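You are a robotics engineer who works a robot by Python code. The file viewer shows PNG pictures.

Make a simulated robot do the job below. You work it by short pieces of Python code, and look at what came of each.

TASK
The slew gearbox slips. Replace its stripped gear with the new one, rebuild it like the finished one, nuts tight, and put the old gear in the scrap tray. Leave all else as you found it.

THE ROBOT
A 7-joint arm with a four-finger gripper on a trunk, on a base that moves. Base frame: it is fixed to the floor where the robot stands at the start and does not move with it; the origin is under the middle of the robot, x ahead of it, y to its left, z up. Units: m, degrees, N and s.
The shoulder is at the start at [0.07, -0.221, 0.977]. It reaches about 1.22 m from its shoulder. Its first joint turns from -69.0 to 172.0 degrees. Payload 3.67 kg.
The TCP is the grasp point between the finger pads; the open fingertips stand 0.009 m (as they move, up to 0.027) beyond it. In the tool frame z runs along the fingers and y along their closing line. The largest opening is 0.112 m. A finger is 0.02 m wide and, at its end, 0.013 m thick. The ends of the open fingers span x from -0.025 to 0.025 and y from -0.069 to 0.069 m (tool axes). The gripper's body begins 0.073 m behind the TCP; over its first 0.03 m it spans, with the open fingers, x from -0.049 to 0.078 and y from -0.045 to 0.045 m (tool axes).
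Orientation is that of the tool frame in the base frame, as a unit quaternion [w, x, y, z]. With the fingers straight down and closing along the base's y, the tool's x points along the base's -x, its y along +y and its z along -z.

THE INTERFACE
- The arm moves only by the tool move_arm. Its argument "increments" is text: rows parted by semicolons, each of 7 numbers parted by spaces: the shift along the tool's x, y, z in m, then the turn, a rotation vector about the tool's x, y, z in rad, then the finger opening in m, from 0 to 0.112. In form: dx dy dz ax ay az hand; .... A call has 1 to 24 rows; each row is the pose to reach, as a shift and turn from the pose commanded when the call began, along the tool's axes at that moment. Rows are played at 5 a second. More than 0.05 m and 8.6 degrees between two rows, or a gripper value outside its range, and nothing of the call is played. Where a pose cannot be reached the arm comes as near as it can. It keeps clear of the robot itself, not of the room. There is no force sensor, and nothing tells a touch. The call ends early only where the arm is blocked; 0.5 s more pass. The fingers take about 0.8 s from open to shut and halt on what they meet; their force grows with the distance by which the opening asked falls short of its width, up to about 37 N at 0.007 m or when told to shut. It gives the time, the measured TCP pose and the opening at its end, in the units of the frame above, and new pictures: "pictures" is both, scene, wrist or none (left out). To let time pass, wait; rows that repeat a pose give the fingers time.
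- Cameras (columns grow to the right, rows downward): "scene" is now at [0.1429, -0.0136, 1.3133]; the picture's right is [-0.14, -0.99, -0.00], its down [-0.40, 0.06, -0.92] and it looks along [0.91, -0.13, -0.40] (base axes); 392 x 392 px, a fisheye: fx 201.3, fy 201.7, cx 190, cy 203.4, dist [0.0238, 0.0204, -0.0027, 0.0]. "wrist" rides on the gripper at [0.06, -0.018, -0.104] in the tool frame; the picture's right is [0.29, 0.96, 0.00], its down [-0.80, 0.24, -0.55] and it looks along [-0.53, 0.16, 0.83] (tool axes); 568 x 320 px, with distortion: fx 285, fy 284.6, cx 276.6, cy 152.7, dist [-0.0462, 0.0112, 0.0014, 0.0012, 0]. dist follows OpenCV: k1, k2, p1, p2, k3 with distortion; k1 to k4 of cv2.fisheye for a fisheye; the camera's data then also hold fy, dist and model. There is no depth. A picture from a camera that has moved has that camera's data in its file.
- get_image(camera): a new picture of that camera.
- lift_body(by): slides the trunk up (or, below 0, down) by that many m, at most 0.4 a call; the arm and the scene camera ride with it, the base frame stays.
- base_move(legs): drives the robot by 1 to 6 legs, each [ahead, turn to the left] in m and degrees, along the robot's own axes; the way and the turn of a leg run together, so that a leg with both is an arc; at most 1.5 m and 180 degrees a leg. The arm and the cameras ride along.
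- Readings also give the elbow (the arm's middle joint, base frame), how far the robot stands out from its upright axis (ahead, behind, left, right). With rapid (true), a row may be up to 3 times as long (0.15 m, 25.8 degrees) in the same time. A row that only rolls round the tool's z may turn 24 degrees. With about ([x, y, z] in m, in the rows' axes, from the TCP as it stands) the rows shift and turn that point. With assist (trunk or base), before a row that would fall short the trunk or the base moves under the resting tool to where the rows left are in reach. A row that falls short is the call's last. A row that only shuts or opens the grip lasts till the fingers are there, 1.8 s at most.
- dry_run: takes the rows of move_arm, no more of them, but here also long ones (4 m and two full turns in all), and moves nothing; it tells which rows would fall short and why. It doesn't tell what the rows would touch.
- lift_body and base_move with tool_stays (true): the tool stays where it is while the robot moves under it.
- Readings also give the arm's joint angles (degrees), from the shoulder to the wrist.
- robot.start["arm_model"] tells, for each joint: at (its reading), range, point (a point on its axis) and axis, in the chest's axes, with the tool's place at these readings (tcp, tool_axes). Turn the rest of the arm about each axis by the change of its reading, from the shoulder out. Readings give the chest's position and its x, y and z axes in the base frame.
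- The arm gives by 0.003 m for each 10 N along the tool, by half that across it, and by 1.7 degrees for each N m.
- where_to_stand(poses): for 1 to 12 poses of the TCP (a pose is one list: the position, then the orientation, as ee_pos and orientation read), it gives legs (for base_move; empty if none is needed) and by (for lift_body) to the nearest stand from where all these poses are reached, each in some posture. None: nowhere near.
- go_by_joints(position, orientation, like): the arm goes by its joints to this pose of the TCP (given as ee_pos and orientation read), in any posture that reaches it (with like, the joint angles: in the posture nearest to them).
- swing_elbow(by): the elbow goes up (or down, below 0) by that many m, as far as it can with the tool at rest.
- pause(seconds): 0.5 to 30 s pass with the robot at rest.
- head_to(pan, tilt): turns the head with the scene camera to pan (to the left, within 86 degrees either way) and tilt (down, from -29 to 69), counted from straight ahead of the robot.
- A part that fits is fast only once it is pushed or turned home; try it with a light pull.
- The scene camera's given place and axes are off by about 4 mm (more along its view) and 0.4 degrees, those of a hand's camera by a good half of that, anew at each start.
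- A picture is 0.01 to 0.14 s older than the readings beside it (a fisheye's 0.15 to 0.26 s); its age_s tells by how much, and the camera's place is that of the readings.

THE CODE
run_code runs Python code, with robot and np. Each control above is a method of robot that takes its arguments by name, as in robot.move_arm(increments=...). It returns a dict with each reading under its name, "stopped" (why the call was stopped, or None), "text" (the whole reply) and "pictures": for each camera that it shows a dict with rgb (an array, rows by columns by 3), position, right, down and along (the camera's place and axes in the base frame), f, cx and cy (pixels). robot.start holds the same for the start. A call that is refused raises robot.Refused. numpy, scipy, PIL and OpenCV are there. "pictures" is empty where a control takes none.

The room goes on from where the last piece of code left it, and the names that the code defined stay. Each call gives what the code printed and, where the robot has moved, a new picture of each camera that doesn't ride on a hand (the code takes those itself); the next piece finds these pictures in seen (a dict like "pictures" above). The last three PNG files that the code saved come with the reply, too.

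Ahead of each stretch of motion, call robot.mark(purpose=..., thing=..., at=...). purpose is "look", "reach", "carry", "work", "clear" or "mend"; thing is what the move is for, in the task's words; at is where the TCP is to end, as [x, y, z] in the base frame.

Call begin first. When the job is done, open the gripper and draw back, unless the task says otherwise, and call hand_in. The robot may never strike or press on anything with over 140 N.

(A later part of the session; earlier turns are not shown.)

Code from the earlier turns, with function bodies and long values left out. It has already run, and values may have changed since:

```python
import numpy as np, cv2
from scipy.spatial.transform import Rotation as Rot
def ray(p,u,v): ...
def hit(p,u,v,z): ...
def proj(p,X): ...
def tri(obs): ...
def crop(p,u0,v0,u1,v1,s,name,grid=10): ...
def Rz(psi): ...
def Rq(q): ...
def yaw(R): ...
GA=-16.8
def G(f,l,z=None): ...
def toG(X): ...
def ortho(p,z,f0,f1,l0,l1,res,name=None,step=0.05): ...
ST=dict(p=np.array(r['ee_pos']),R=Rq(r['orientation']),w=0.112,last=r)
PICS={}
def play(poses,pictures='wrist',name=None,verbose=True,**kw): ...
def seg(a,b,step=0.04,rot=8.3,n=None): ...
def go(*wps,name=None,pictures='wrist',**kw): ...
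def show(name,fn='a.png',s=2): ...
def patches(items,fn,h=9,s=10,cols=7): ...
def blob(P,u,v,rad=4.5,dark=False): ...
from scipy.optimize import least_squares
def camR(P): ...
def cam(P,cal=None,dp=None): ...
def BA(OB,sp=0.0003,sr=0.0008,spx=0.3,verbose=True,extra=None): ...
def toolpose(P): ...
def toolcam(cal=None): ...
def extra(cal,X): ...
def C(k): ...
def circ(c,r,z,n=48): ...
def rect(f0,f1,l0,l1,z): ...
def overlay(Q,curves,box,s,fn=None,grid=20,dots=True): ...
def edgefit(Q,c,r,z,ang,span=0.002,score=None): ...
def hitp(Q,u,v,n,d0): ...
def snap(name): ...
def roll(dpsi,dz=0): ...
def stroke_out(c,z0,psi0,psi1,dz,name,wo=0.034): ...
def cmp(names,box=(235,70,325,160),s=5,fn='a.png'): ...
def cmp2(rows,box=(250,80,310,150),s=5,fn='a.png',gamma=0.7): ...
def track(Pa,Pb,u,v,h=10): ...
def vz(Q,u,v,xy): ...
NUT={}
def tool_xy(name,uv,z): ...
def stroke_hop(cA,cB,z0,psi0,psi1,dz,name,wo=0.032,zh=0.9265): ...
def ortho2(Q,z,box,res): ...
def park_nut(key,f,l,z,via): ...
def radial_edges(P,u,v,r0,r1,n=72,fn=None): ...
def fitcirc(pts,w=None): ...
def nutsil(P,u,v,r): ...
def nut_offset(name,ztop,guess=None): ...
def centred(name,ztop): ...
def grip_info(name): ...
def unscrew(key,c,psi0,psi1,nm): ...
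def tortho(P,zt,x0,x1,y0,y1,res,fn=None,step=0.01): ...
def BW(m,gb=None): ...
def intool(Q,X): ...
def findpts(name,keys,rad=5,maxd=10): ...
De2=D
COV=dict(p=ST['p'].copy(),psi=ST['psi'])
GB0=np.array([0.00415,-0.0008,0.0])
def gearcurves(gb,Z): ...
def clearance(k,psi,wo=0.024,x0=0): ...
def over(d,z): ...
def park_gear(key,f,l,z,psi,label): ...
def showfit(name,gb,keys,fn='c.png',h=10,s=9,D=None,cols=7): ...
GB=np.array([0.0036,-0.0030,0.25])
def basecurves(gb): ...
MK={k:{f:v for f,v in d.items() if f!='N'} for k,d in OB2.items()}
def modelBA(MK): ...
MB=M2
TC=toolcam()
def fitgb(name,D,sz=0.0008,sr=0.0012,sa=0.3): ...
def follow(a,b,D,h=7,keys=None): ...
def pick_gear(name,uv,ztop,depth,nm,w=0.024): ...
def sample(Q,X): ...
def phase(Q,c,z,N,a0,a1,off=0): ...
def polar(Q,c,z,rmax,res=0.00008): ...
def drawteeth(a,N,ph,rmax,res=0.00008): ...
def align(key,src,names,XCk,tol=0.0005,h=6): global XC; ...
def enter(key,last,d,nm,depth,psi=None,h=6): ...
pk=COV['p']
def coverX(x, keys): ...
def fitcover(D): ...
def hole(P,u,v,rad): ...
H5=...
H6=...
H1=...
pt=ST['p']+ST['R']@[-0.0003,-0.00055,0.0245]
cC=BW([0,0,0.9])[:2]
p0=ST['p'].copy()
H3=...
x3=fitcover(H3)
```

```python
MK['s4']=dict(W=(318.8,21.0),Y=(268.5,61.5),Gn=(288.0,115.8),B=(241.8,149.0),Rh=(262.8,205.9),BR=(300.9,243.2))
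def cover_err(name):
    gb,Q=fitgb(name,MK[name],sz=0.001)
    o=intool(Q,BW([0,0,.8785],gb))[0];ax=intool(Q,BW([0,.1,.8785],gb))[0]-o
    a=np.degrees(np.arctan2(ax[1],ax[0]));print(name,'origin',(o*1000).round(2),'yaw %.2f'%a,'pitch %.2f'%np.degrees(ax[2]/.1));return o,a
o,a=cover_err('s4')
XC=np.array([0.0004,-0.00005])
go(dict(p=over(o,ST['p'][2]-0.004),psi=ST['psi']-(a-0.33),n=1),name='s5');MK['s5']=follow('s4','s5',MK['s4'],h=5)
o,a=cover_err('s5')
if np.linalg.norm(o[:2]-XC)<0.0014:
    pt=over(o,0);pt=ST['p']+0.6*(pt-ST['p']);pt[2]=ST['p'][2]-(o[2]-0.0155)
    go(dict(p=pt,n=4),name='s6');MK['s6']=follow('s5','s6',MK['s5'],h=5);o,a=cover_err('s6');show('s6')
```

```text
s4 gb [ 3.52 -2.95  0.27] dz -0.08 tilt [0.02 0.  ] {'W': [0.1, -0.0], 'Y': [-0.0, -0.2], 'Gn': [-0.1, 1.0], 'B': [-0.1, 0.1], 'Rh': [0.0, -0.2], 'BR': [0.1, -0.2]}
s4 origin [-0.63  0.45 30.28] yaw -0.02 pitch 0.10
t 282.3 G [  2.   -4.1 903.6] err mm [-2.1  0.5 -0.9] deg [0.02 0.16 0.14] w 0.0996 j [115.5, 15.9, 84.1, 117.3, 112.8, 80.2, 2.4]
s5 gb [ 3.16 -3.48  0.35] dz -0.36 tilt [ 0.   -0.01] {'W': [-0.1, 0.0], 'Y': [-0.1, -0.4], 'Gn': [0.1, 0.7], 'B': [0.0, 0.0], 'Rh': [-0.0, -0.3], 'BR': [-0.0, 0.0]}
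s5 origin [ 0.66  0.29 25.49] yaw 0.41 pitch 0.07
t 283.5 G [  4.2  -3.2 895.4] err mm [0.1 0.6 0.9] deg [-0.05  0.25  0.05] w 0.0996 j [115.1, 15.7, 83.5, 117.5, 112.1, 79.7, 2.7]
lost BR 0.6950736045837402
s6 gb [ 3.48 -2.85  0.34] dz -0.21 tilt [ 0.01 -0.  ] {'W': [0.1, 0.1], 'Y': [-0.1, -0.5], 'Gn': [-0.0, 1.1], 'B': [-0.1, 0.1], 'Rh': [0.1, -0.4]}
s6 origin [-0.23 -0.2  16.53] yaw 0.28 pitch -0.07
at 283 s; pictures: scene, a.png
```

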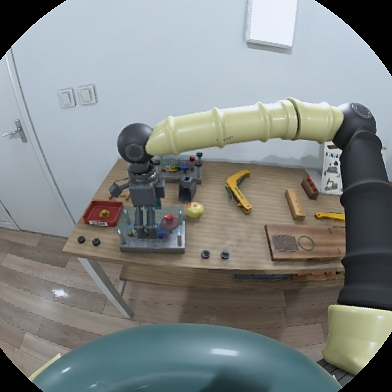

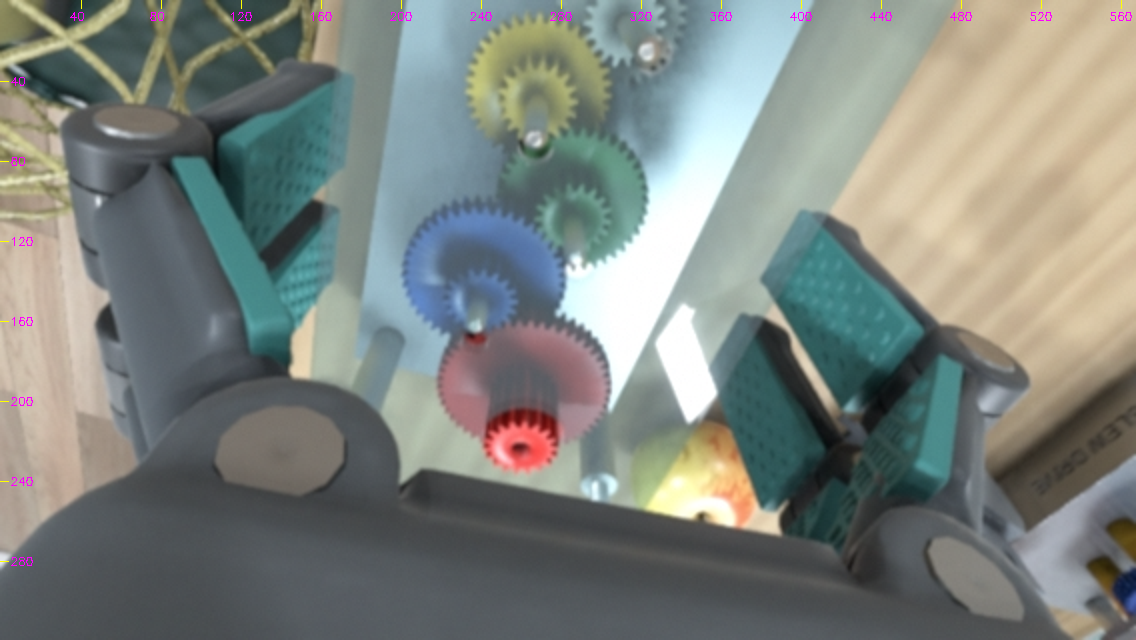

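```python
robot.mark(purpose='work',thing='cover',at=[*ST['p'][:2],0.884])
pt=over(o,0);pt=ST['p']+0.6*(pt-ST['p']);pt[2]=ST['p'][2]-0.0065
go(dict(p=pt,n=3),name='s7');MK['s7']=follow('s6','s7',{k:MK['s6'][k] for k in('W','Y','B','Rh')},h=5);o,a=cover_err('s7')
if o[2]<0.0118:
    go(dict(p=ST['p']-[0,0,o[2]-0.006+0.0016],n=2),name='s8');MK['s8']=follow('s7','s8',MK['s7'],h=5);o,a=cover_err('s8')
    cmp(['e2','s8'],box=(215,10,345,250),s=4,fn='b.png');show('s8')
else: show('s7')
```

```text
t 284.4 G [  3.3  -3.3 888. ] err mm [-0.6  1.2 -0. ] deg [-0.05  0.25  0.05] w 0.0996 j [114.7, 15.6, 83.1, 117.7, 111.6, 79.3, 2.9]
s7 gb [ 2.93 -3.26  0.25] dz -0.26 tilt [0.01 0.  ] {'W': [0.2, 0.1], 'Y': [-0.2, -0.1], 'B': [-0.2, 0.2], 'Rh': [0.2, -0.3]}
s7 origin [ 0.02 -0.13  9.86] yaw 0.37 pitch -0.03
t 285.0 G [  4.3  -3.4 884.3] err mm [0.3 0.8 1.7] deg [-0.16  0.02  0.05] w 0.0996 j [114.7, 15.5, 82.7, 117.9, 111.1, 79.0, 3.1]
s8 gb [ 4.11 -2.89  0.24] dz 0.20 tilt [0.01 0.01] {'W': [0.1, 0.2], 'Y': [-0.1, -0.3], 'B': [-0.2, 0.4], 'Rh': [0.2, -0.2]}
s8 origin [ 0.14 -0.14  6.42] yaw 0.40 pitch -0.09
at 285 s; pictures: scene, b.png, a.png
```

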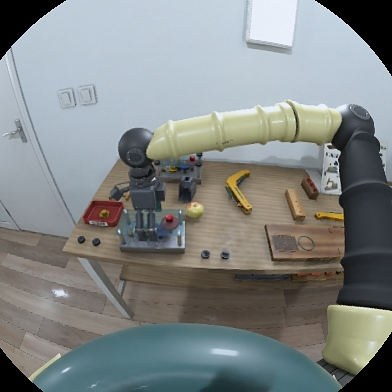

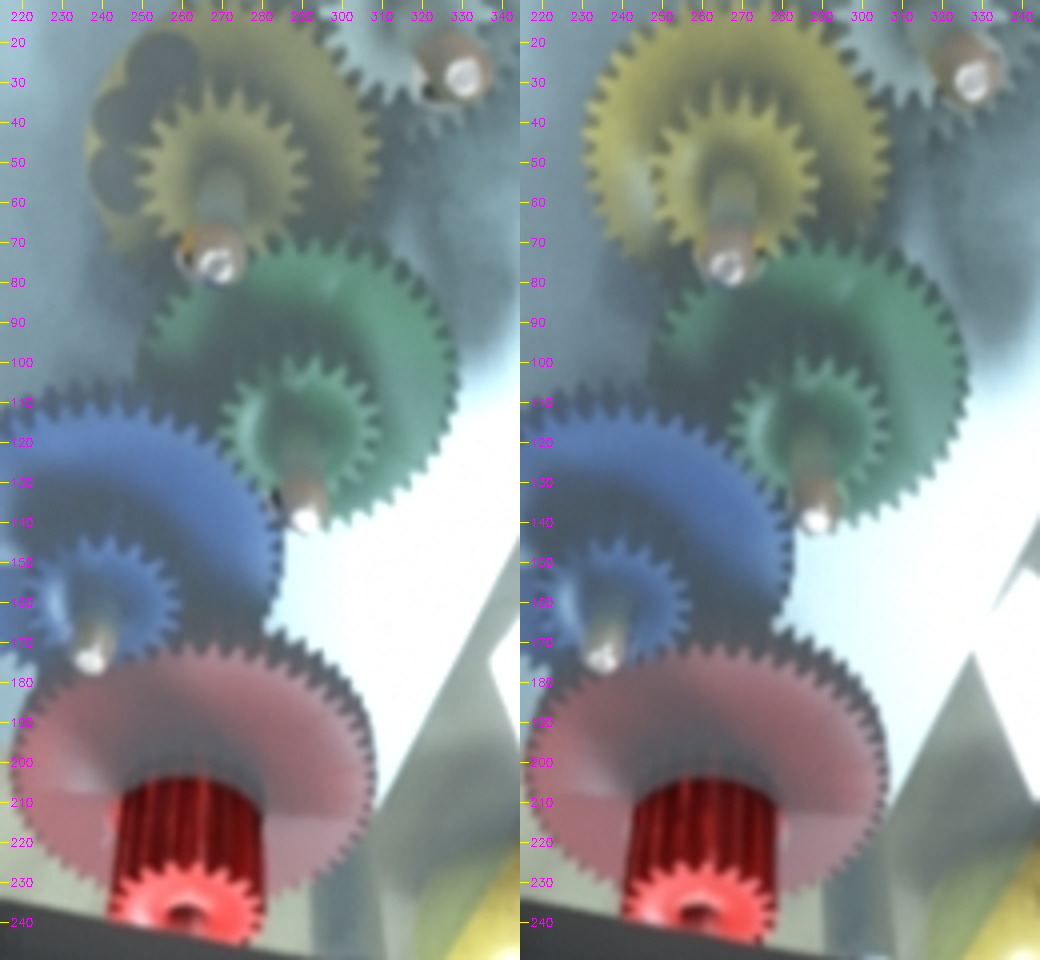

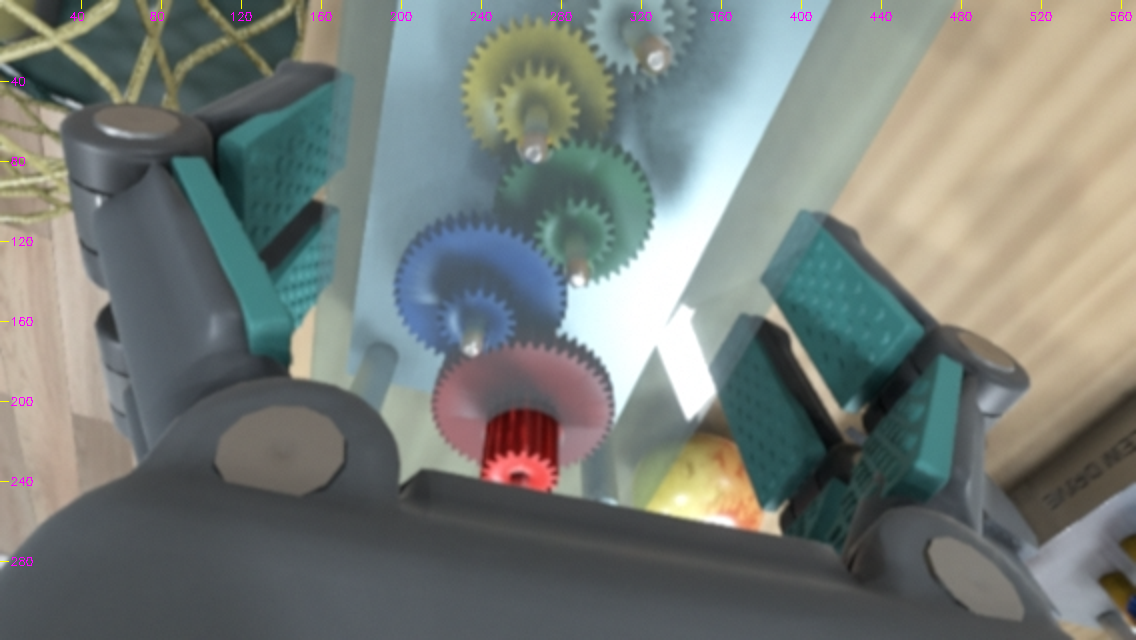

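```python
robot.mark(purpose='clear',thing='cover',at=[*ST['p'][:2],0.93])
p0=ST['p'].copy()
go(dict(w=0.112,n=1),dict(p=p0+[0,0,0.012],n=1),dict(p=p0+[0,0,0.04],n=1),name='s9')
pk=NUT['FL']['p']
robot.mark(purpose='reach',thing='front left nut',at=list(pk))
go(dict(p=G(0.002,0.02,0.945),psi=-88,w=0.1,n=1),dict(p=G(-0.018,0.17,0.942),psi=18,w=0.036,n=6),dict(p=[*pk[:2],0.90],psi=30,n=1),dict(p=[*pk[:2],0.85],n=3),name='t1',rapid=True)
show('s9','a.png');show('t1','b.png');d,X=nut_offset('t1',0.808)
```

```text
t 286.3 G [  4.2  -4.8 922.9] err mm [-0.2 -0.5  0.3] deg [-0.02 -0.16 -0.21] w 0.1119 j [117.0, 16.1, 84.9, 116.7, 114.4, 81.2, 1.9]
t 289.0 G [-20.  181.1 851.2] err mm [0.3 1.  1.2] deg [0.27 0.31 0.02] w 0.0359 j [99.0, -5.2, 93.9, 103.1, 99.6, 90.8, -123.1]
t1 sil [281.3  97.9  23.9] tool [-0.1  1.8 43.1] G [-20.9 182.4 808. ]
at 289 s; pictures: scene, a.png, b.png
```

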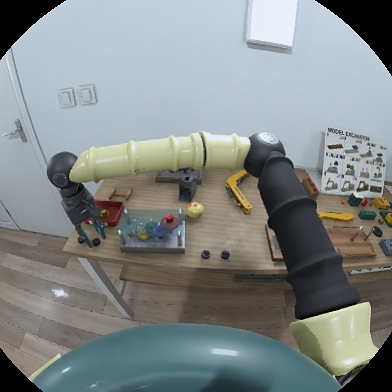

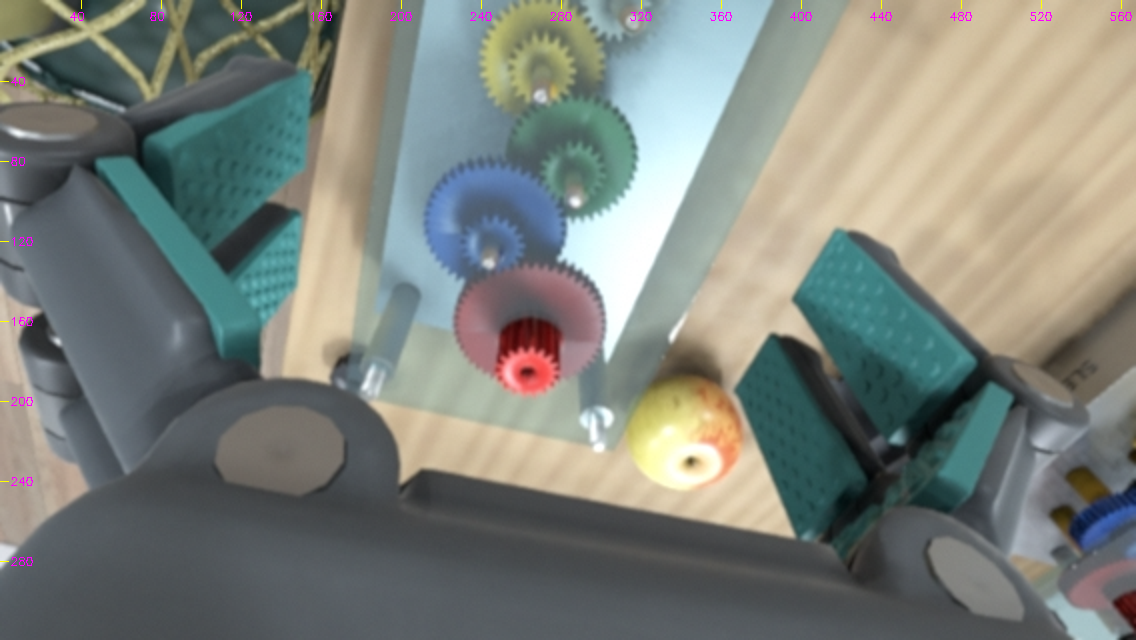

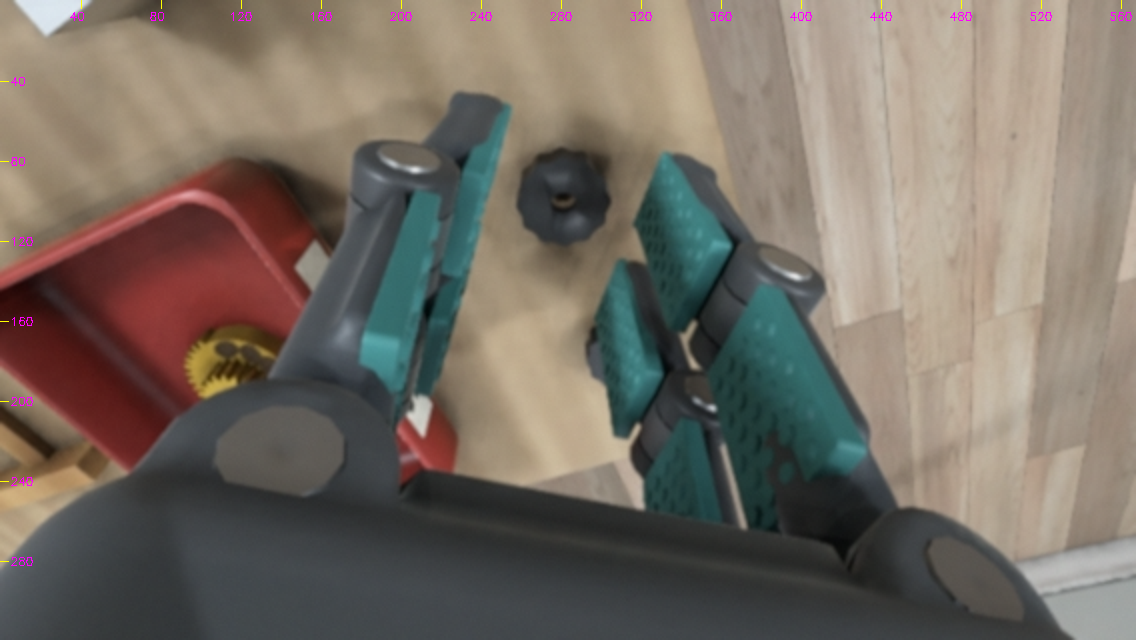

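```python
XN=np.array([-0.0004,0.0002])
def pick_nut(name,nm):
    global XC
    d,X=nut_offset(name,0.808);XC=XN
    go(dict(p=over(d,ST['p'][2]-(d[2]-0.0192)),w=0.034,n=3),dict(w=0.012,n=1),name=nm);print(grip_info(nm))
    assert 0.021<ST['last']['width']<0.026
pick_nut('t1','t2')
cS=BW(MB['FL'])[:2]
robot.mark(purpose='carry',thing='front left nut',at=[*cS,0.914])
p0=ST['p'].copy()
go(dict(p=p0+[0,0,0.02],n=1),dict(p=p0+[0,0,0.065],n=1),dict(p=G(-0.022,0.165,0.935),n=1),dict(p=[*cS,0.942],n=3),dict(p=[*cS,0.9255],n=2),name='t3')
def corner(P,u,v,w=4):
    g=cv2.cvtColor(P['rgb'],cv2.COLOR_RGB2GRAY).astype(np.float32)
    return tuple(cv2.cornerSubPix(g,np.array([[[u,v]]],np.float32),(w,w),(-1,-1),(3,50,1e-3))[0,0].astype(float))
CO=[('o0',(1,-1),(259.3,33.3)),('o4',(-1,-1),(300,53.6)),('g1',(-1,-1),(180,38)),('i1',(-1,-1),(120,77.5)),('j1',(-1,1),(410,165)),('l1',(-1,1),(398,167)),('q3',(-1,-1),(182,38.5))]
T=[]
rays=[]
for n,(sl,sf),uv in CO:
    q=corner(PICS[n],*uv);T.append((PICS[n],n,q))
    g0=GB.copy()
    if n[0]=='o': GB=GB0.copy()
    gb,Q=fitgb(n,MK[n]);GB=g0;rays.append((Q,gb,sf,sl,q))
s=least_squares(lambda x:np.concatenate([proj(Q,BW([sf*x[0],sl*x[1],x[2]],gb))[0]-q for Q,gb,sf,sl,q in rays]),[.053,.095,.826],x_scale=.001,loss='soft_l1');print(s.x*1000,s.fun.round(1))
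for k,(sf,sl) in dict(cFL=(-1,1),cFR=(-1,-1),cBL=(1,1),cBR=(1,-1)).items(): MB[k]=np.array([sf*s.x[0],sl*s.x[1],s.x[2]])
patches(T,'b.png');show('t3');print(grip_info('t3'))
showfit('t3',GB,['cFL','cBL','BL','W'],cols=4,h=14,s=10);
```

```text
t1 sil [281.3  97.9  23.9] tool [-0.1  1.8 43.1] G [-20.9 182.4 808. ]
t 290.4 G [-21.  180.9 827.8] err mm [ 0.4 -0.1  1.7] deg [ 0.11  0.03 -0.09] w 0.0231 j [97.9, -5.4, 92.1, 103.7, 98.0, 89.4, -122.5]
[279.7 123.2  24.7]
t 292.5 G [-37.6  79.4 926.1] err mm [-0.6  0.7  0.6] deg [ 0.19  0.17 -0.09] w 0.0228 j [102.3, 5.4, 100.1, 113.3, 105.9, 95.1, -122.0]
o0 gb [ 3.96 -1.5   0.1 ] dz -0.54 tilt [ 0.03 -0.01] {'FL': [0.0, -0.0], 'BL': [0.1, 0.1], 'FR': [0.2, -0.0], 'W': [0.0, 0.2], 'Y': [-0.4, -0.3]}
o4 gb [ 4.63 -1.04  0.05] dz 0.47 tilt [-0. -0.] {'FR': [0.1, 0.0], 'B': [-0.1, -0.1], 'Rh': [-0.1, 0.1]}
g1 gb [ 3.74 -3.58  0.25] dz 0.57 tilt [-0. -0.] {'Gn': [0.1, 0.1], 'B': [0.1, -0.1], 'Rh': [-0.0, -0.2], 'BR': [-0.1, 0.2], 'FR': [-0.0, 0.2]}
i1 gb [ 5.73 -2.11  0.23] dz -0.03 tilt [-0.03  0.03] {'Y': [-0.0, -0.0], 'Gn': [0.2, -0.2], 'W': [0.2, 0.1], 'BL': [-0.2, -0.1], 'FR': [-0.2, 0.2]}
j1 gb [ 3.38 -3.78  0.41] dz -0.17 tilt [-0.  0.] {'W': [0.1, -0.0], 'Y': [-0.1, 0.1], 'FL': [0.1, -0.0]}
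l1 gb [ 2.94 -3.2   0.46] dz 0.15 tilt [-0. -0.] {'W': [-0.0, 0.1], 'FL': [-0.0, -0.1]}
q3 gb [ 4.1  -2.9   0.23] dz 0.38 tilt [ 0. -0.] {'B': [-0.2, 0.2], 'Gn': [0.2, -0.1], 'FR': [0.0, -0.1]}
[ 51.5141  94.7226 829.6903] [-0.2  1.1 -0.3 -0.5  0.3  1.1 -0.3 -0.3  4.8 -1.6  3.4 -1.3  0.1  0.9]
[278.1 117.5  26.9]
at 292 s; pictures: scene, b.png, a.png, c.png
```

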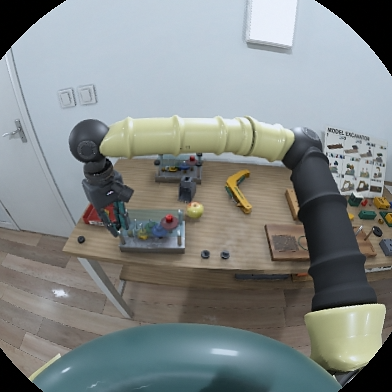

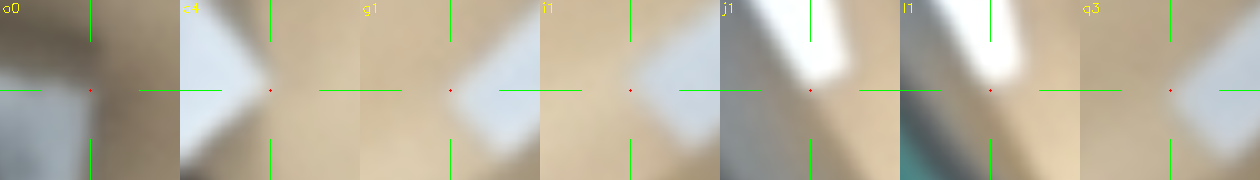

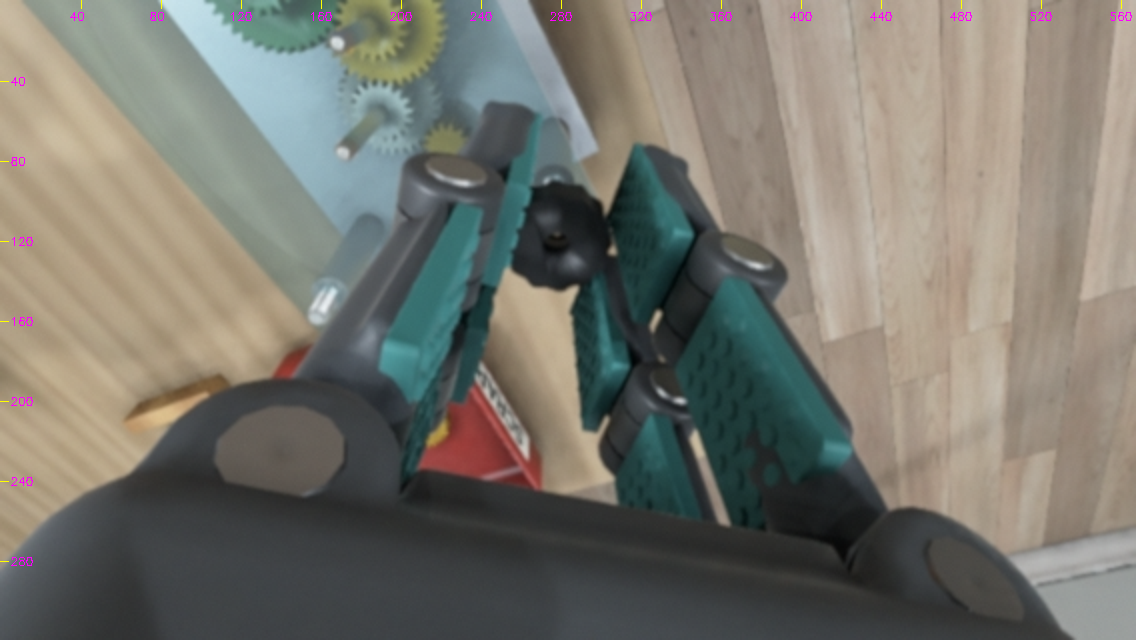

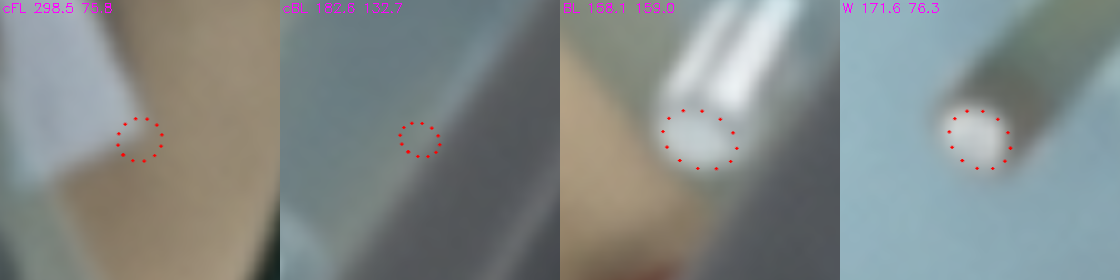

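```python
for k in('cFL','cFR','cBL','cBR'): MB.pop(k)
MK['t3']=dict(W=blob(PICS['t3'],171.2,76,5.5),Y=blob(PICS['t3'],168,21,6),BL=(158.0,159.0))
gb,Q=fitgb('t3',MK['t3']);d=intool(Q,BW(MB['FL'],gb))[0];print('t3',d*1000)
MK['c4b']=follow('t3','c4b',{k:MK['t3'][k] for k in('W','Y')},h=5);gbr,Qr=fitgb('c4b',MK['c4b']);print('ref',intool(Qr,BW(MB['FL'],gbr))*1000,grip_info('c4b'))
showfit('t3',gb,['W','Y','BL'],cols=3,h=14,s=10);
```

```text
t3 gb [ 3.67 -3.24  0.34] dz -0.19 tilt [0. 0.] {'W': [0.4, 0.1], 'Y': [-0.2, -0.0], 'BL': [-0.2, -0.1]}
t3 [ 0.5751 -1.1078 36.2498]
c4b gb [ 5.16 -3.15 -0.01] dz -0.08 tilt [-0.  0.] {'W': [0.3, -0.0], 'Y': [-0.2, 0.0]}
ref [[-1.4201  0.1508 28.1989]] [278.1 116.2  26.7]
at 292 s; pictures: c.png
```

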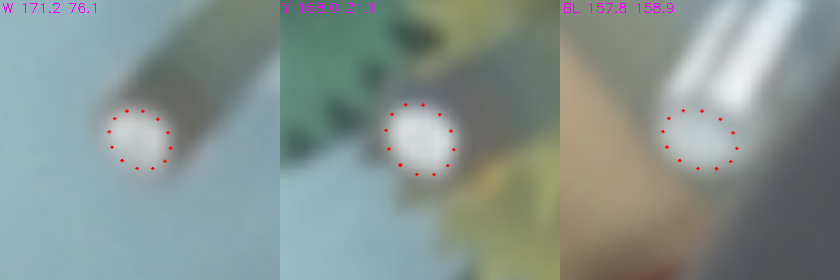

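```python
def seat_nut(key,src,nm,XNk=np.array([-0.0006,0.00015]),target=0.0220,h=5):
    global XC
    XC=XNk
    gb,Q=fitgb(src,MK[src]);d=intool(Q,BW(MB[key],gb))[0];last=src
    if np.linalg.norm(d[:2]-XC)>0.0006:
        go(dict(p=over(d,ST['p'][2]-(d[2]-0.0335)),n=1),name=nm+'a');MK[nm+'a']=follow(src,nm+'a',MK[src],h=h);last=nm+'a'
        gb,Q=fitgb(last,MK[last]);d=intool(Q,BW(MB[key],gb))[0];print(last,d*1000)
    assert np.linalg.norm(d[:2]-XC)<0.0016
    pt=over(d,0);pt=ST['p']+0.6*(pt-ST['p']);pt[2]=ST['p'][2]-(d[2]-target)
    go(dict(p=pt,n=4),name=nm+'b');MK[nm+'b']=follow(last,nm+'b',MK[last],h=h)
    gb,Q=fitgb(nm+'b',MK[nm+'b']);d=intool(Q,BW(MB[key],gb))[0];print(nm+'b',d*1000,grip_info(nm+'b'))
    return d
d=seat_nut('FL','t3','t4')
cmp2([['t3','t4b','c3b']],box=(245,75,315,150),s=6,gamma=0.6)
```

```text
t3 gb [ 3.67 -3.24  0.34] dz -0.19 tilt [0. 0.] {'W': [0.4, 0.1], 'Y': [-0.2, -0.0], 'BL': [-0.2, -0.1]}
t 293.2 G [-34.8  78.1 921.7] err mm [ 2.1  0.3 -1.1] deg [ 0.19  0.17 -0.09] w 0.0228 j [102.0, 5.7, 99.9, 113.5, 105.6, 95.0, -122.1]
t4a gb [ 4.28 -3.39  0.07] dz -0.07 tilt [-0.  0.] {'W': [0.3, -0.0], 'Y': [-0.2, 0.0], 'BL': [-0.0, -0.0]}
t4a [ 0.1243  1.1367 32.0382]
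t 294.3 G [-37.6  78.9 912.5] err mm [ 0.3  1.6 -0.2] deg [ 0.14 -0.08  0.02] w 0.0228 j [101.6, 5.7, 99.2, 114.2, 104.8, 94.4, -121.7]
t4b gb [ 3.41 -2.87  0.16] dz 0.24 tilt [-0. -0.] {'W': [0.2, 0.1], 'Y': [-0.1, -0.1], 'BL': [-0.0, -0.0]}
t4b [-0.9642  0.0127 22.779 ] [278.  117.5  26.9]
at 294 s; pictures: scene, a.png
```

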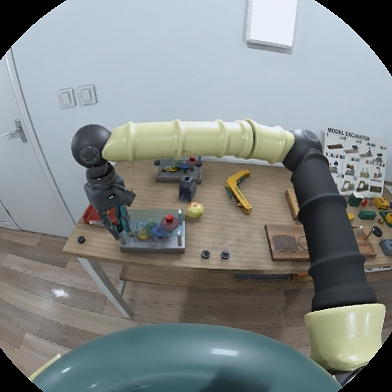

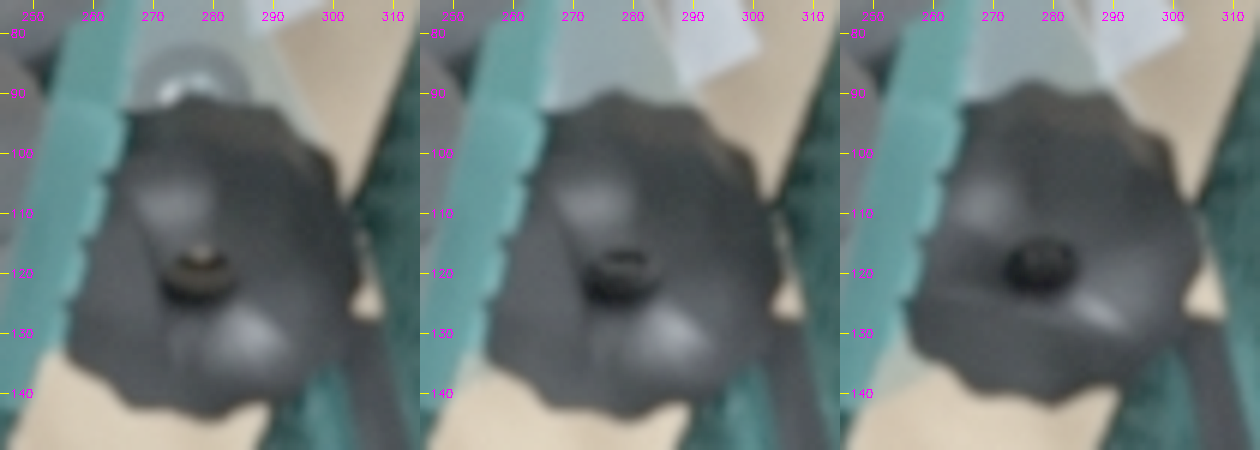

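```python
robot.mark(purpose='work',thing='front left nut',at=[*ST['p'][:2],0.910])
c=ST['p'][:2].copy();z=ST['p'][2]
go(dict(p=[*c,z-0.0018],psi=-275,n=13),name='t5')
za=toolpose(PICS['t5'])[0][2]
go(dict(p=[*c,z+0.0022],n=1),name='t6')
print(za,toolpose(PICS['t6'])[0][2],grip_info('t5'),grip_info('t6'))
for uv in((240,24),(126,25),(278,119)): print(uv,track(PICS['t5'],PICS['t6'],*uv,h=7))
cmp2([['t5','t6','c4a','c3a']],box=(245,75,315,150),s=5,gamma=0.6);show('t6','b.png')
```

```text
t 297.2 G [-38.3  78.6 911.6] err mm [-0.4  1.5  0.7] deg [ 0.33  0.15 -0.11] w 0.0228 j [144.8, -1.3, 63.3, 114.2, 141.6, 53.9, 156.9]
t 297.6 G [-38.3  78.6 911.7] err mm [-0.4  1.5 -3.2] deg [ 0.24 -0.09 -0.11] w 0.0228 j [144.9, -1.3, 63.3, 114.2, 141.5, 53.8, 156.9]
0.9118066435646408 0.9118654118798672 [278.5 117.6  27.1] [278.3 117.6  27.1]
(240, 24) [0.1526 0.1703 0.993 ]
(126, 25) [0.1243 0.1863 0.9986]
(278, 119) [-0.1433  0.0961  0.9957]
at 298 s; pictures: scene, a.png, b.png
```

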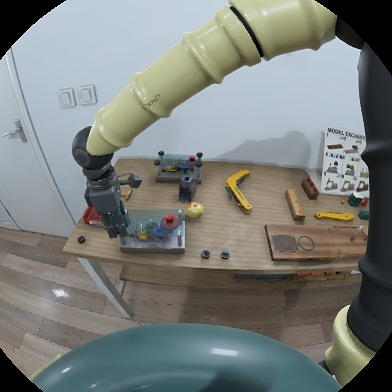

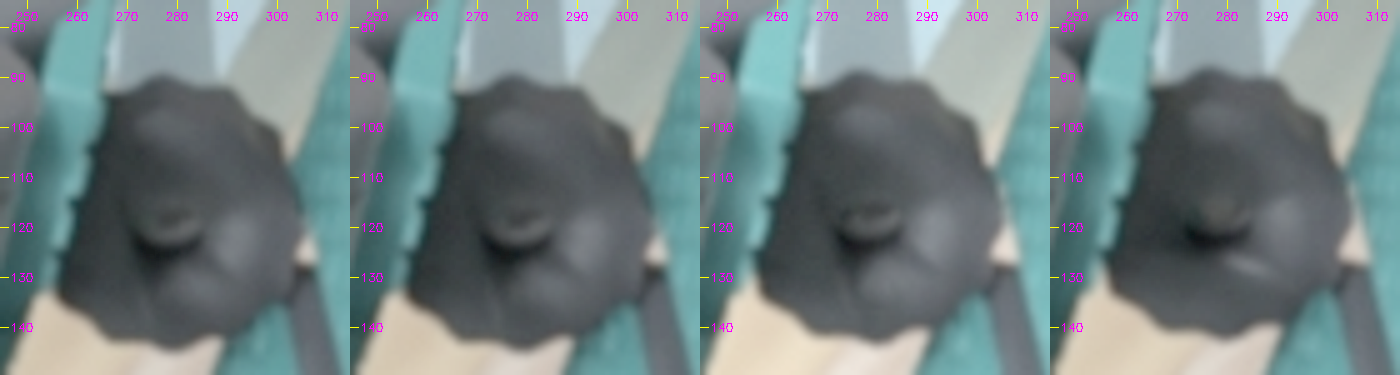

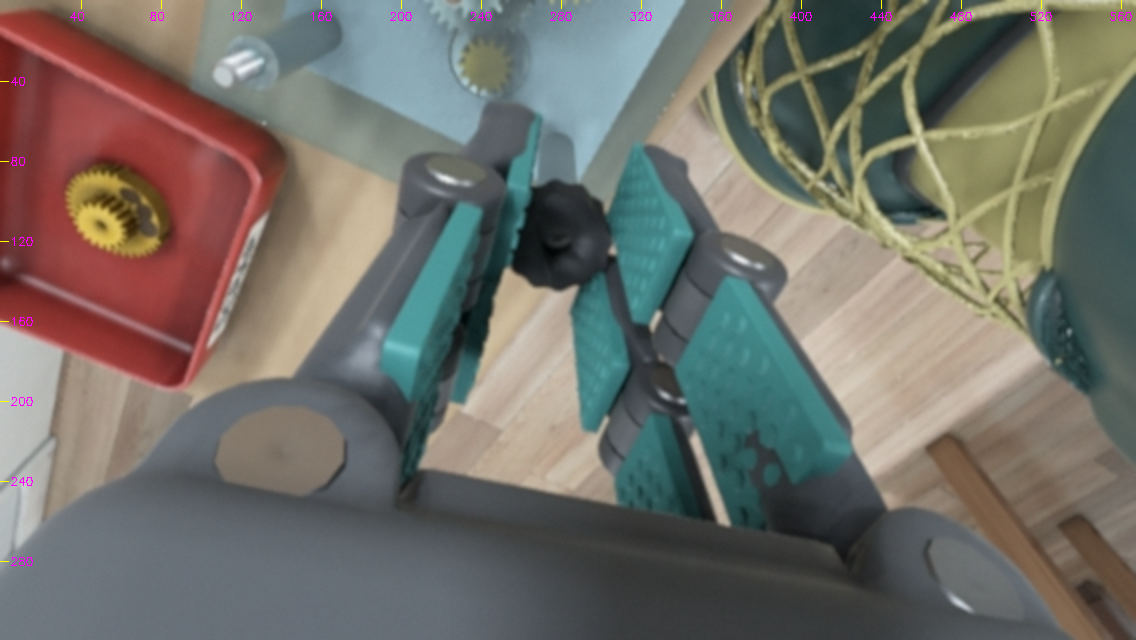

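```python
def stroke_in(c,z0,psi0,psi1,dz,name,wo=0.034):
    n0=int(np.ceil(abs(psi0-ST['psi'])/23.8)); n1=int(np.ceil(abs(psi1-psi0)/23.8))
    go(dict(w=wo,n=1),dict(p=[c[0],c[1],z0],psi=psi0,n=n0),dict(w=0.012,n=1),name=name+'a')
    go(dict(p=[c[0],c[1],z0-dz],psi=psi1,n=n1),name=name+'b')
    print('   ',grip_info(name+'a'),grip_info(name+'b'),'slip',slip(name+'a',name+'b'))
def lobes(name):
    """phase of the nut's 12 lobes in the tool frame, from its outline"""
    P=PICS[name];c_,_=nutsil(P,278.2,116.8,26.5)
    a=np.radians(np.r_[np.arange(235,315,2.),np.arange(60,135,2.)]);rs=np.arange(21,32,0.1)
    g=cv2.GaussianBlur(P['rgb'].astype(np.float32).mean(2),(0,0),0.5)
    S=cv2.remap(g,(c_[0]+np.outer(np.cos(a),rs)).astype(np.float32),(c_[1]+np.outer(np.sin(a),rs)).astype(np.float32),cv2.INTER_CUBIC)
    from scipy.ndimage import gaussian_filter1d
    r_=rs[gaussian_filter1d(S,5,axis=1,order=1).argmax(1)];F=0
    for sl,z in((slice(0,40),0.0285),(slice(40,None),0.020)):
        X=np.array([hitp(TC,c_[0]+rr*np.cos(t),c_[1]+rr*np.sin(t),[0,0,1],z) for rr,t in zip(r_[sl],a[sl])])[:,:2]-[-0.0005,0.0001]
        th=np.arctan2(X[:,1],X[:,0]);rad=np.hypot(*X.T);u=np.unwrap(th)
        rad=rad-np.polyval(np.polyfit(u,rad,2),u);F=F+(np.clip(rad,-.0006,.0006)*np.exp(12j*th)).sum()
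    return np.degrees(np.angle(F))/12,abs(F)*1000/len(a)
def slip(a,b): return round(float((lobes(b)[0]-lobes(a)[0]+15)%30-15),1)
print([np.round(lobes(k),2) for k in('t4b','t5','t6','c0a','c0b','c1a','c1b','c2a','c3a','c4a')])
for i,z0 in enumerate((0.9118,0.9112,0.9106)): stroke_in(c,z0,25,-275,0.001,'u%d'%i)
cmp2([['u0a','u1a','u2a'],['u0b','u1b','u2b']],box=(245,75,315,150),s=6,gamma=0.6)
```

```text
[array([10.8 ,  0.18]), array([10.84,  0.17]), array([10.74,  0.19]), array([11.87,  0.21]), array([11.8,  0.2]), array([10.09,  0.19]), array([10.37,  0.19]), array([8.81, 0.17]), array([8.78, 0.19]), array([8.46, 0.19])]
t 301.6 G [-36.7  77.3 912.4] err mm [ 0.7 -0.2  0.6] deg [0.2  0.16 0.29] w 0.0235 j [101.1, 5.7, 99.2, 114.3, 104.4, 94.4, -117.0]
t 304.9 G [-37.   76.9 911.6] err mm [ 0.3 -0.5  0.8] deg [ 0.24 -0.09 -0.19] w 0.0228 j [143.8, -0.9, 64.1, 114.3, 139.9, 54.5, 158.3]
    [277.8 118.5  27. ] [277.9 118.4  27.3] slip 0.5
t 308.8 G [-36.3  77.1 910.5] err mm [ 1.  -0.5 -0.7] deg [0.2  0.16 0.18] w 0.0228 j [101.2, 5.7, 99.5, 114.1, 104.7, 94.7, -116.8]
t 311.8 G [-37.7  78.5 910.2] err mm [0.1 1.2 0. ] deg [ 0.32 -0.01 -0.11] w 0.0228 j [142.6, -0.4, 64.8, 114.3, 138.6, 55.2, 159.3]
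    [278.  117.5  26.9] [277.9 117.5  27.3] slip -0.0
t 316.0 G [-37.9  78.1 910.7] err mm [-0.2  0.9  0.1] deg [ 0.29  0.3  -0.18] w 0.0231 j [100.7, 5.7, 99.9, 114.2, 104.4, 95.1, -116.5]
t 319.0 G [-37.7  78.2 909.7] err mm [0.  1.  0.1] deg [ 0.24 -0.09 -0.27] w 0.0229 j [141.9, 0.0, 65.4, 114.3, 137.6, 55.8, 160.2]
    [278.1 117.5  26.9] [278.  117.3  27.2] slip -0.1
at 319 s; pictures: scene, a.png
```

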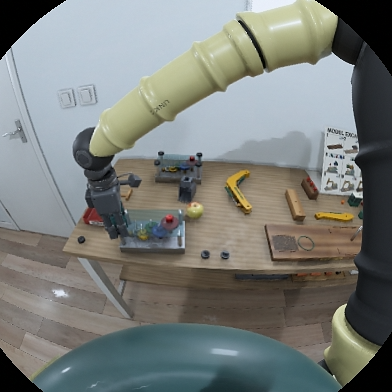

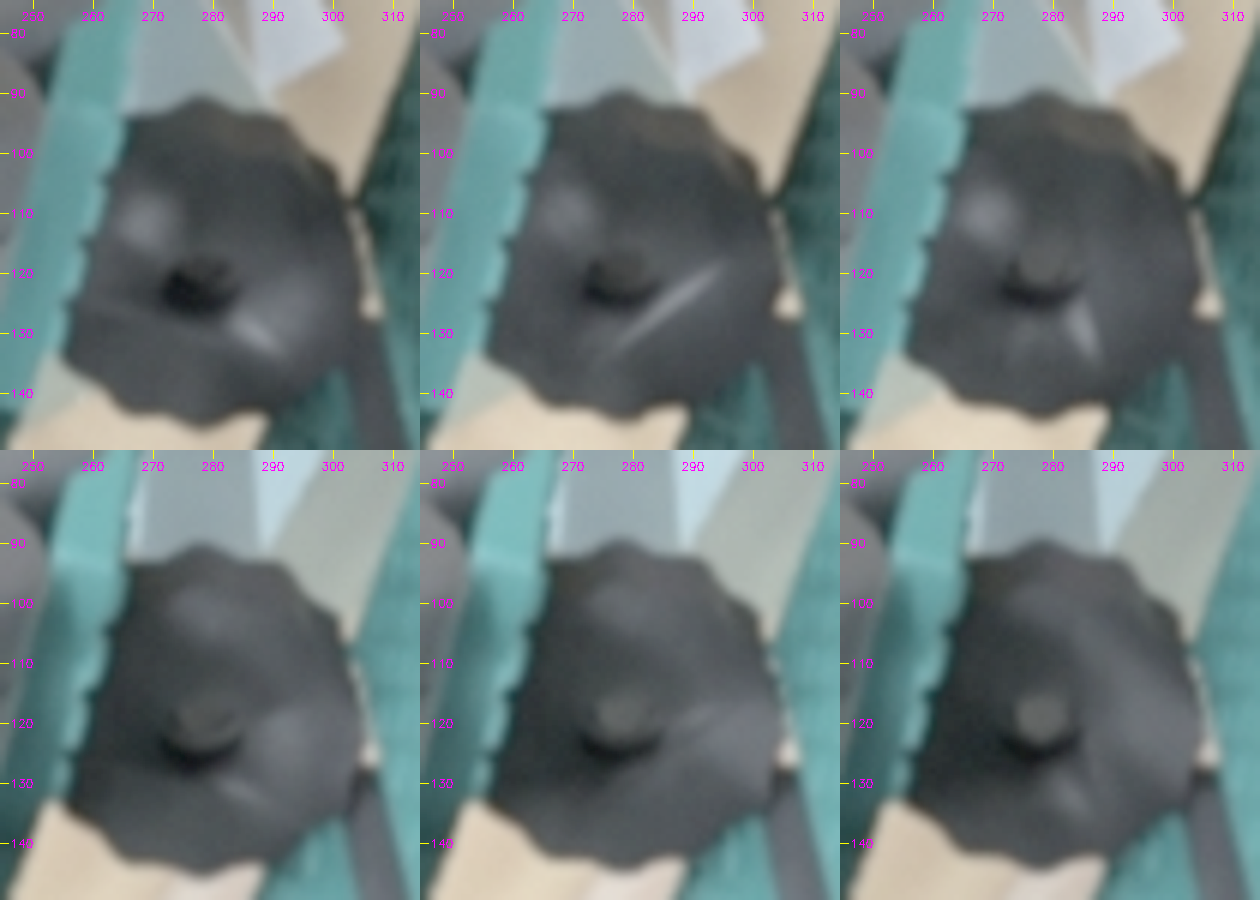

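```python
def yawerr():
    o=ST['last'];return np.degrees(Rot.from_matrix(Rq(o['orientation'])@ST['R'].T).as_rotvec())[2]
def finish(c,z0,psi0,steps,name,wo=0.034,regrip=True):
    if regrip:
        n0=int(np.ceil(abs(psi0-ST['psi'])/23.8))
        go(dict(w=wo,n=1),dict(p=[c[0],c[1],z0],psi=psi0,n=n0),dict(w=0.012,n=1),name=name+'0')
    tot=0
    for i,s_ in enumerate(steps):
        tot+=s_
        go(dict(p=[c[0],c[1],z0-0.0008*tot/360],psi=psi0-tot,n=int(np.ceil(s_/23.8))),name=name+str(i+1))
        sl=slip(name+'0',name+str(i+1));ye=yawerr();print('   turned',tot,'slip',sl,'yaw lag %.2f'%ye)
        if abs(sl)>2.5 or ye>0.75: return name+str(i+1)
    return name+str(len(steps))
last=finish(c,0.9101,55,[94,47,47,23.5,23.5,23.5,23.5,23.5,23.5],'v')
cmp2([['v0',last]],box=(245,75,315,150),s=6,gamma=0.6);show(last,'b.png')
```

```text
t 323.2 G [-37.7  77.8 908.9] err mm [-0.1  0.6 -1.2] deg [0.1  0.31 0.13] w 0.0229 j [98.1, 5.1, 101.9, 114.1, 102.9, 97.9, -146.1]
t 324.4 G [-37.8  77.8 908.7] err mm [-0.2  0.6 -1.2] deg [ 0.07 -0.15 -0.05] w 0.0229 j [105.9, 6.2, 95.1, 114.3, 107.1, 89.5, -53.9]
   turned 94 slip 0.2 yaw lag -0.05
t 325.3 G [-37.8  77.8 908.7] err mm [-0.2  0.6 -1.1] deg [ 0.    0.   -0.19] w 0.0229 j [110.8, 6.4, 91.0, 114.3, 110.3, 84.6, -8.5]
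   turned 141 slip 0.1 yaw lag -0.19
t 326.1 G [-37.8  77.8 908.7] err mm [-0.2  0.6 -1. ] deg [0.   0.   0.18] w 0.0229 j [117.1, 6.3, 85.8, 114.3, 114.4, 78.4, 35.5]
   turned 188 slip 0.1 yaw lag 0.18
t 326.8 G [-37.8  77.9 908.7] err mm [-0.2  0.7 -0.9] deg [-0.09 -0.14  0.04] w 0.0229 j [120.0, 5.9, 83.3, 114.3, 116.5, 75.7, 57.8]
   turned 211.5 slip -0.3 yaw lag 0.04
t 327.5 G [-37.7  77.9 908.7] err mm [-0.1  0.7 -0.9] deg [0.   0.   0.34] w 0.0229 j [123.6, 5.5, 80.3, 114.3, 119.3, 72.1, 79.0]
   turned 235.0 slip -0.2 yaw lag 0.34
t 328.2 G [-37.7  77.8 908.7] err mm [-0.1  0.6 -0.8] deg [-0.02 -0.11  0.77] w 0.0229 j [127.6, 4.7, 77.1, 114.3, 122.5, 68.4, 99.8]
   turned 258.5 slip -6.6 yaw lag 0.77
at 328 s; pictures: scene, a.png, b.png
```

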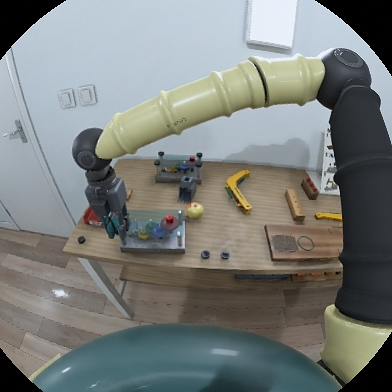

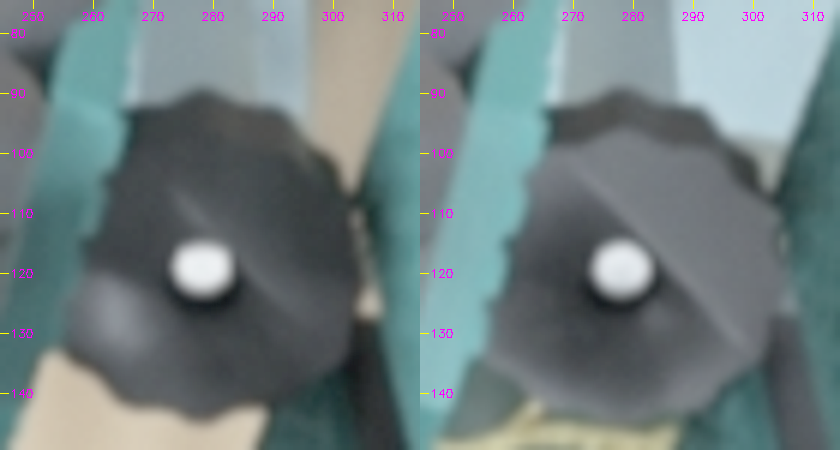

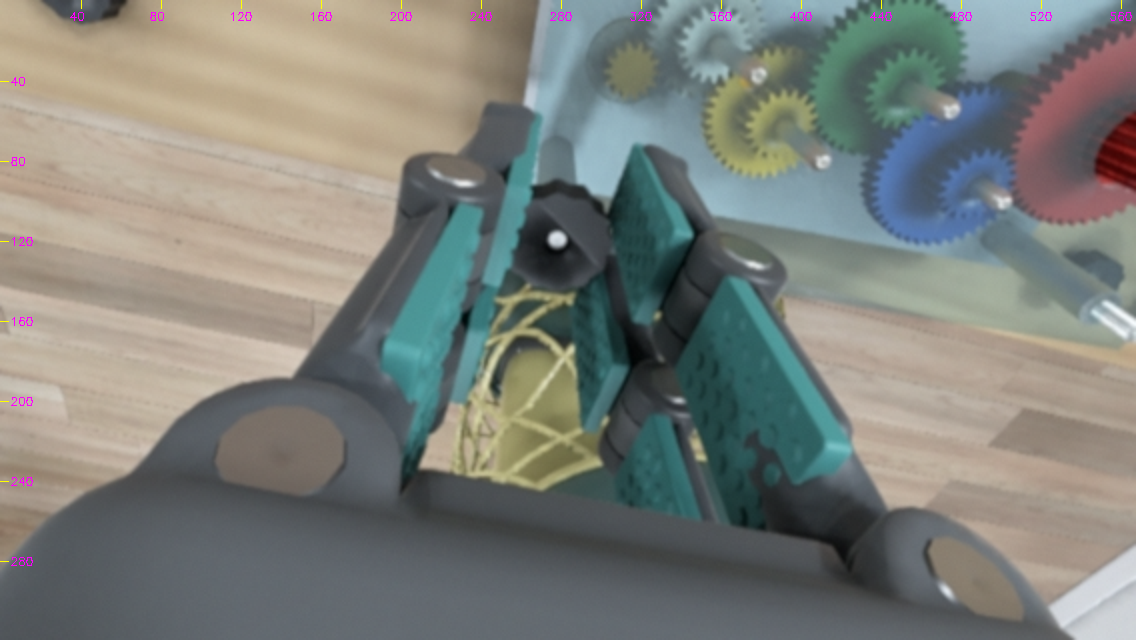

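```python
D={k:blob(PICS[last],*uv,6) for k,uv in dict(W=(378.5,37),Y=(410.5,80),Gn=(474.5,54),B=(501,100.5)).items()}
MK[last]=D;gb,Q=fitgb(last,D,sa=3);showfit(last,gb,list(D),cols=4,h=14,s=10)
def slip(a,b):
    t=track(PICS[a],PICS[b],280,93,h=7)
    A,B_=[cv2.GaussianBlur(PICS[n]['rgb'].astype(np.float32).mean(2),(0,0),0.6) for n in(a,b)]
    def edge(g):
        from scipy.ndimage import gaussian_filter1d
        us=np.arange(270,297,0.25);vs=np.arange(84,101,0.1);U,V=np.meshgrid(us,vs)
        S=cv2.remap(g,U.astype(np.float32),V.astype(np.float32),cv2.INTER_CUBIC)
        e=vs[gaussian_filter1d(S,5,axis=0,order=1).argmin(0)]
        e=e-np.polyval(np.polyfit(us,e,2),us);return (np.clip(e,-1.2,1.2)*np.hanning(len(us))*np.exp(2j*np.pi*us/12.6)).sum()
    return round(float(np.degrees(np.angle(edge(B_)/edge(A)))/12),1)
print([slip('v0','v%d'%i) for i in range(1,7)],slip('c0a','c3a'))
cmp2([['v0','v1','v2','v3'],['v4','v5','v6','c0a']],box=(250,80,310,150),s=5,gamma=0.6)
```

```text
v6 gb [ 2.58 -3.26  0.3 ] dz 1.03 tilt [-0.02  0.  ] {'W': [-0.0, 0.0], 'Y': [-0.2, -0.2], 'Gn': [-0.0, 0.1], 'B': [0.2, 0.1]}
[-0.3, 0.6, 0.0, -0.4, -0.1, -0.2] -2.1
at 328 s; pictures: c.png, a.png
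```

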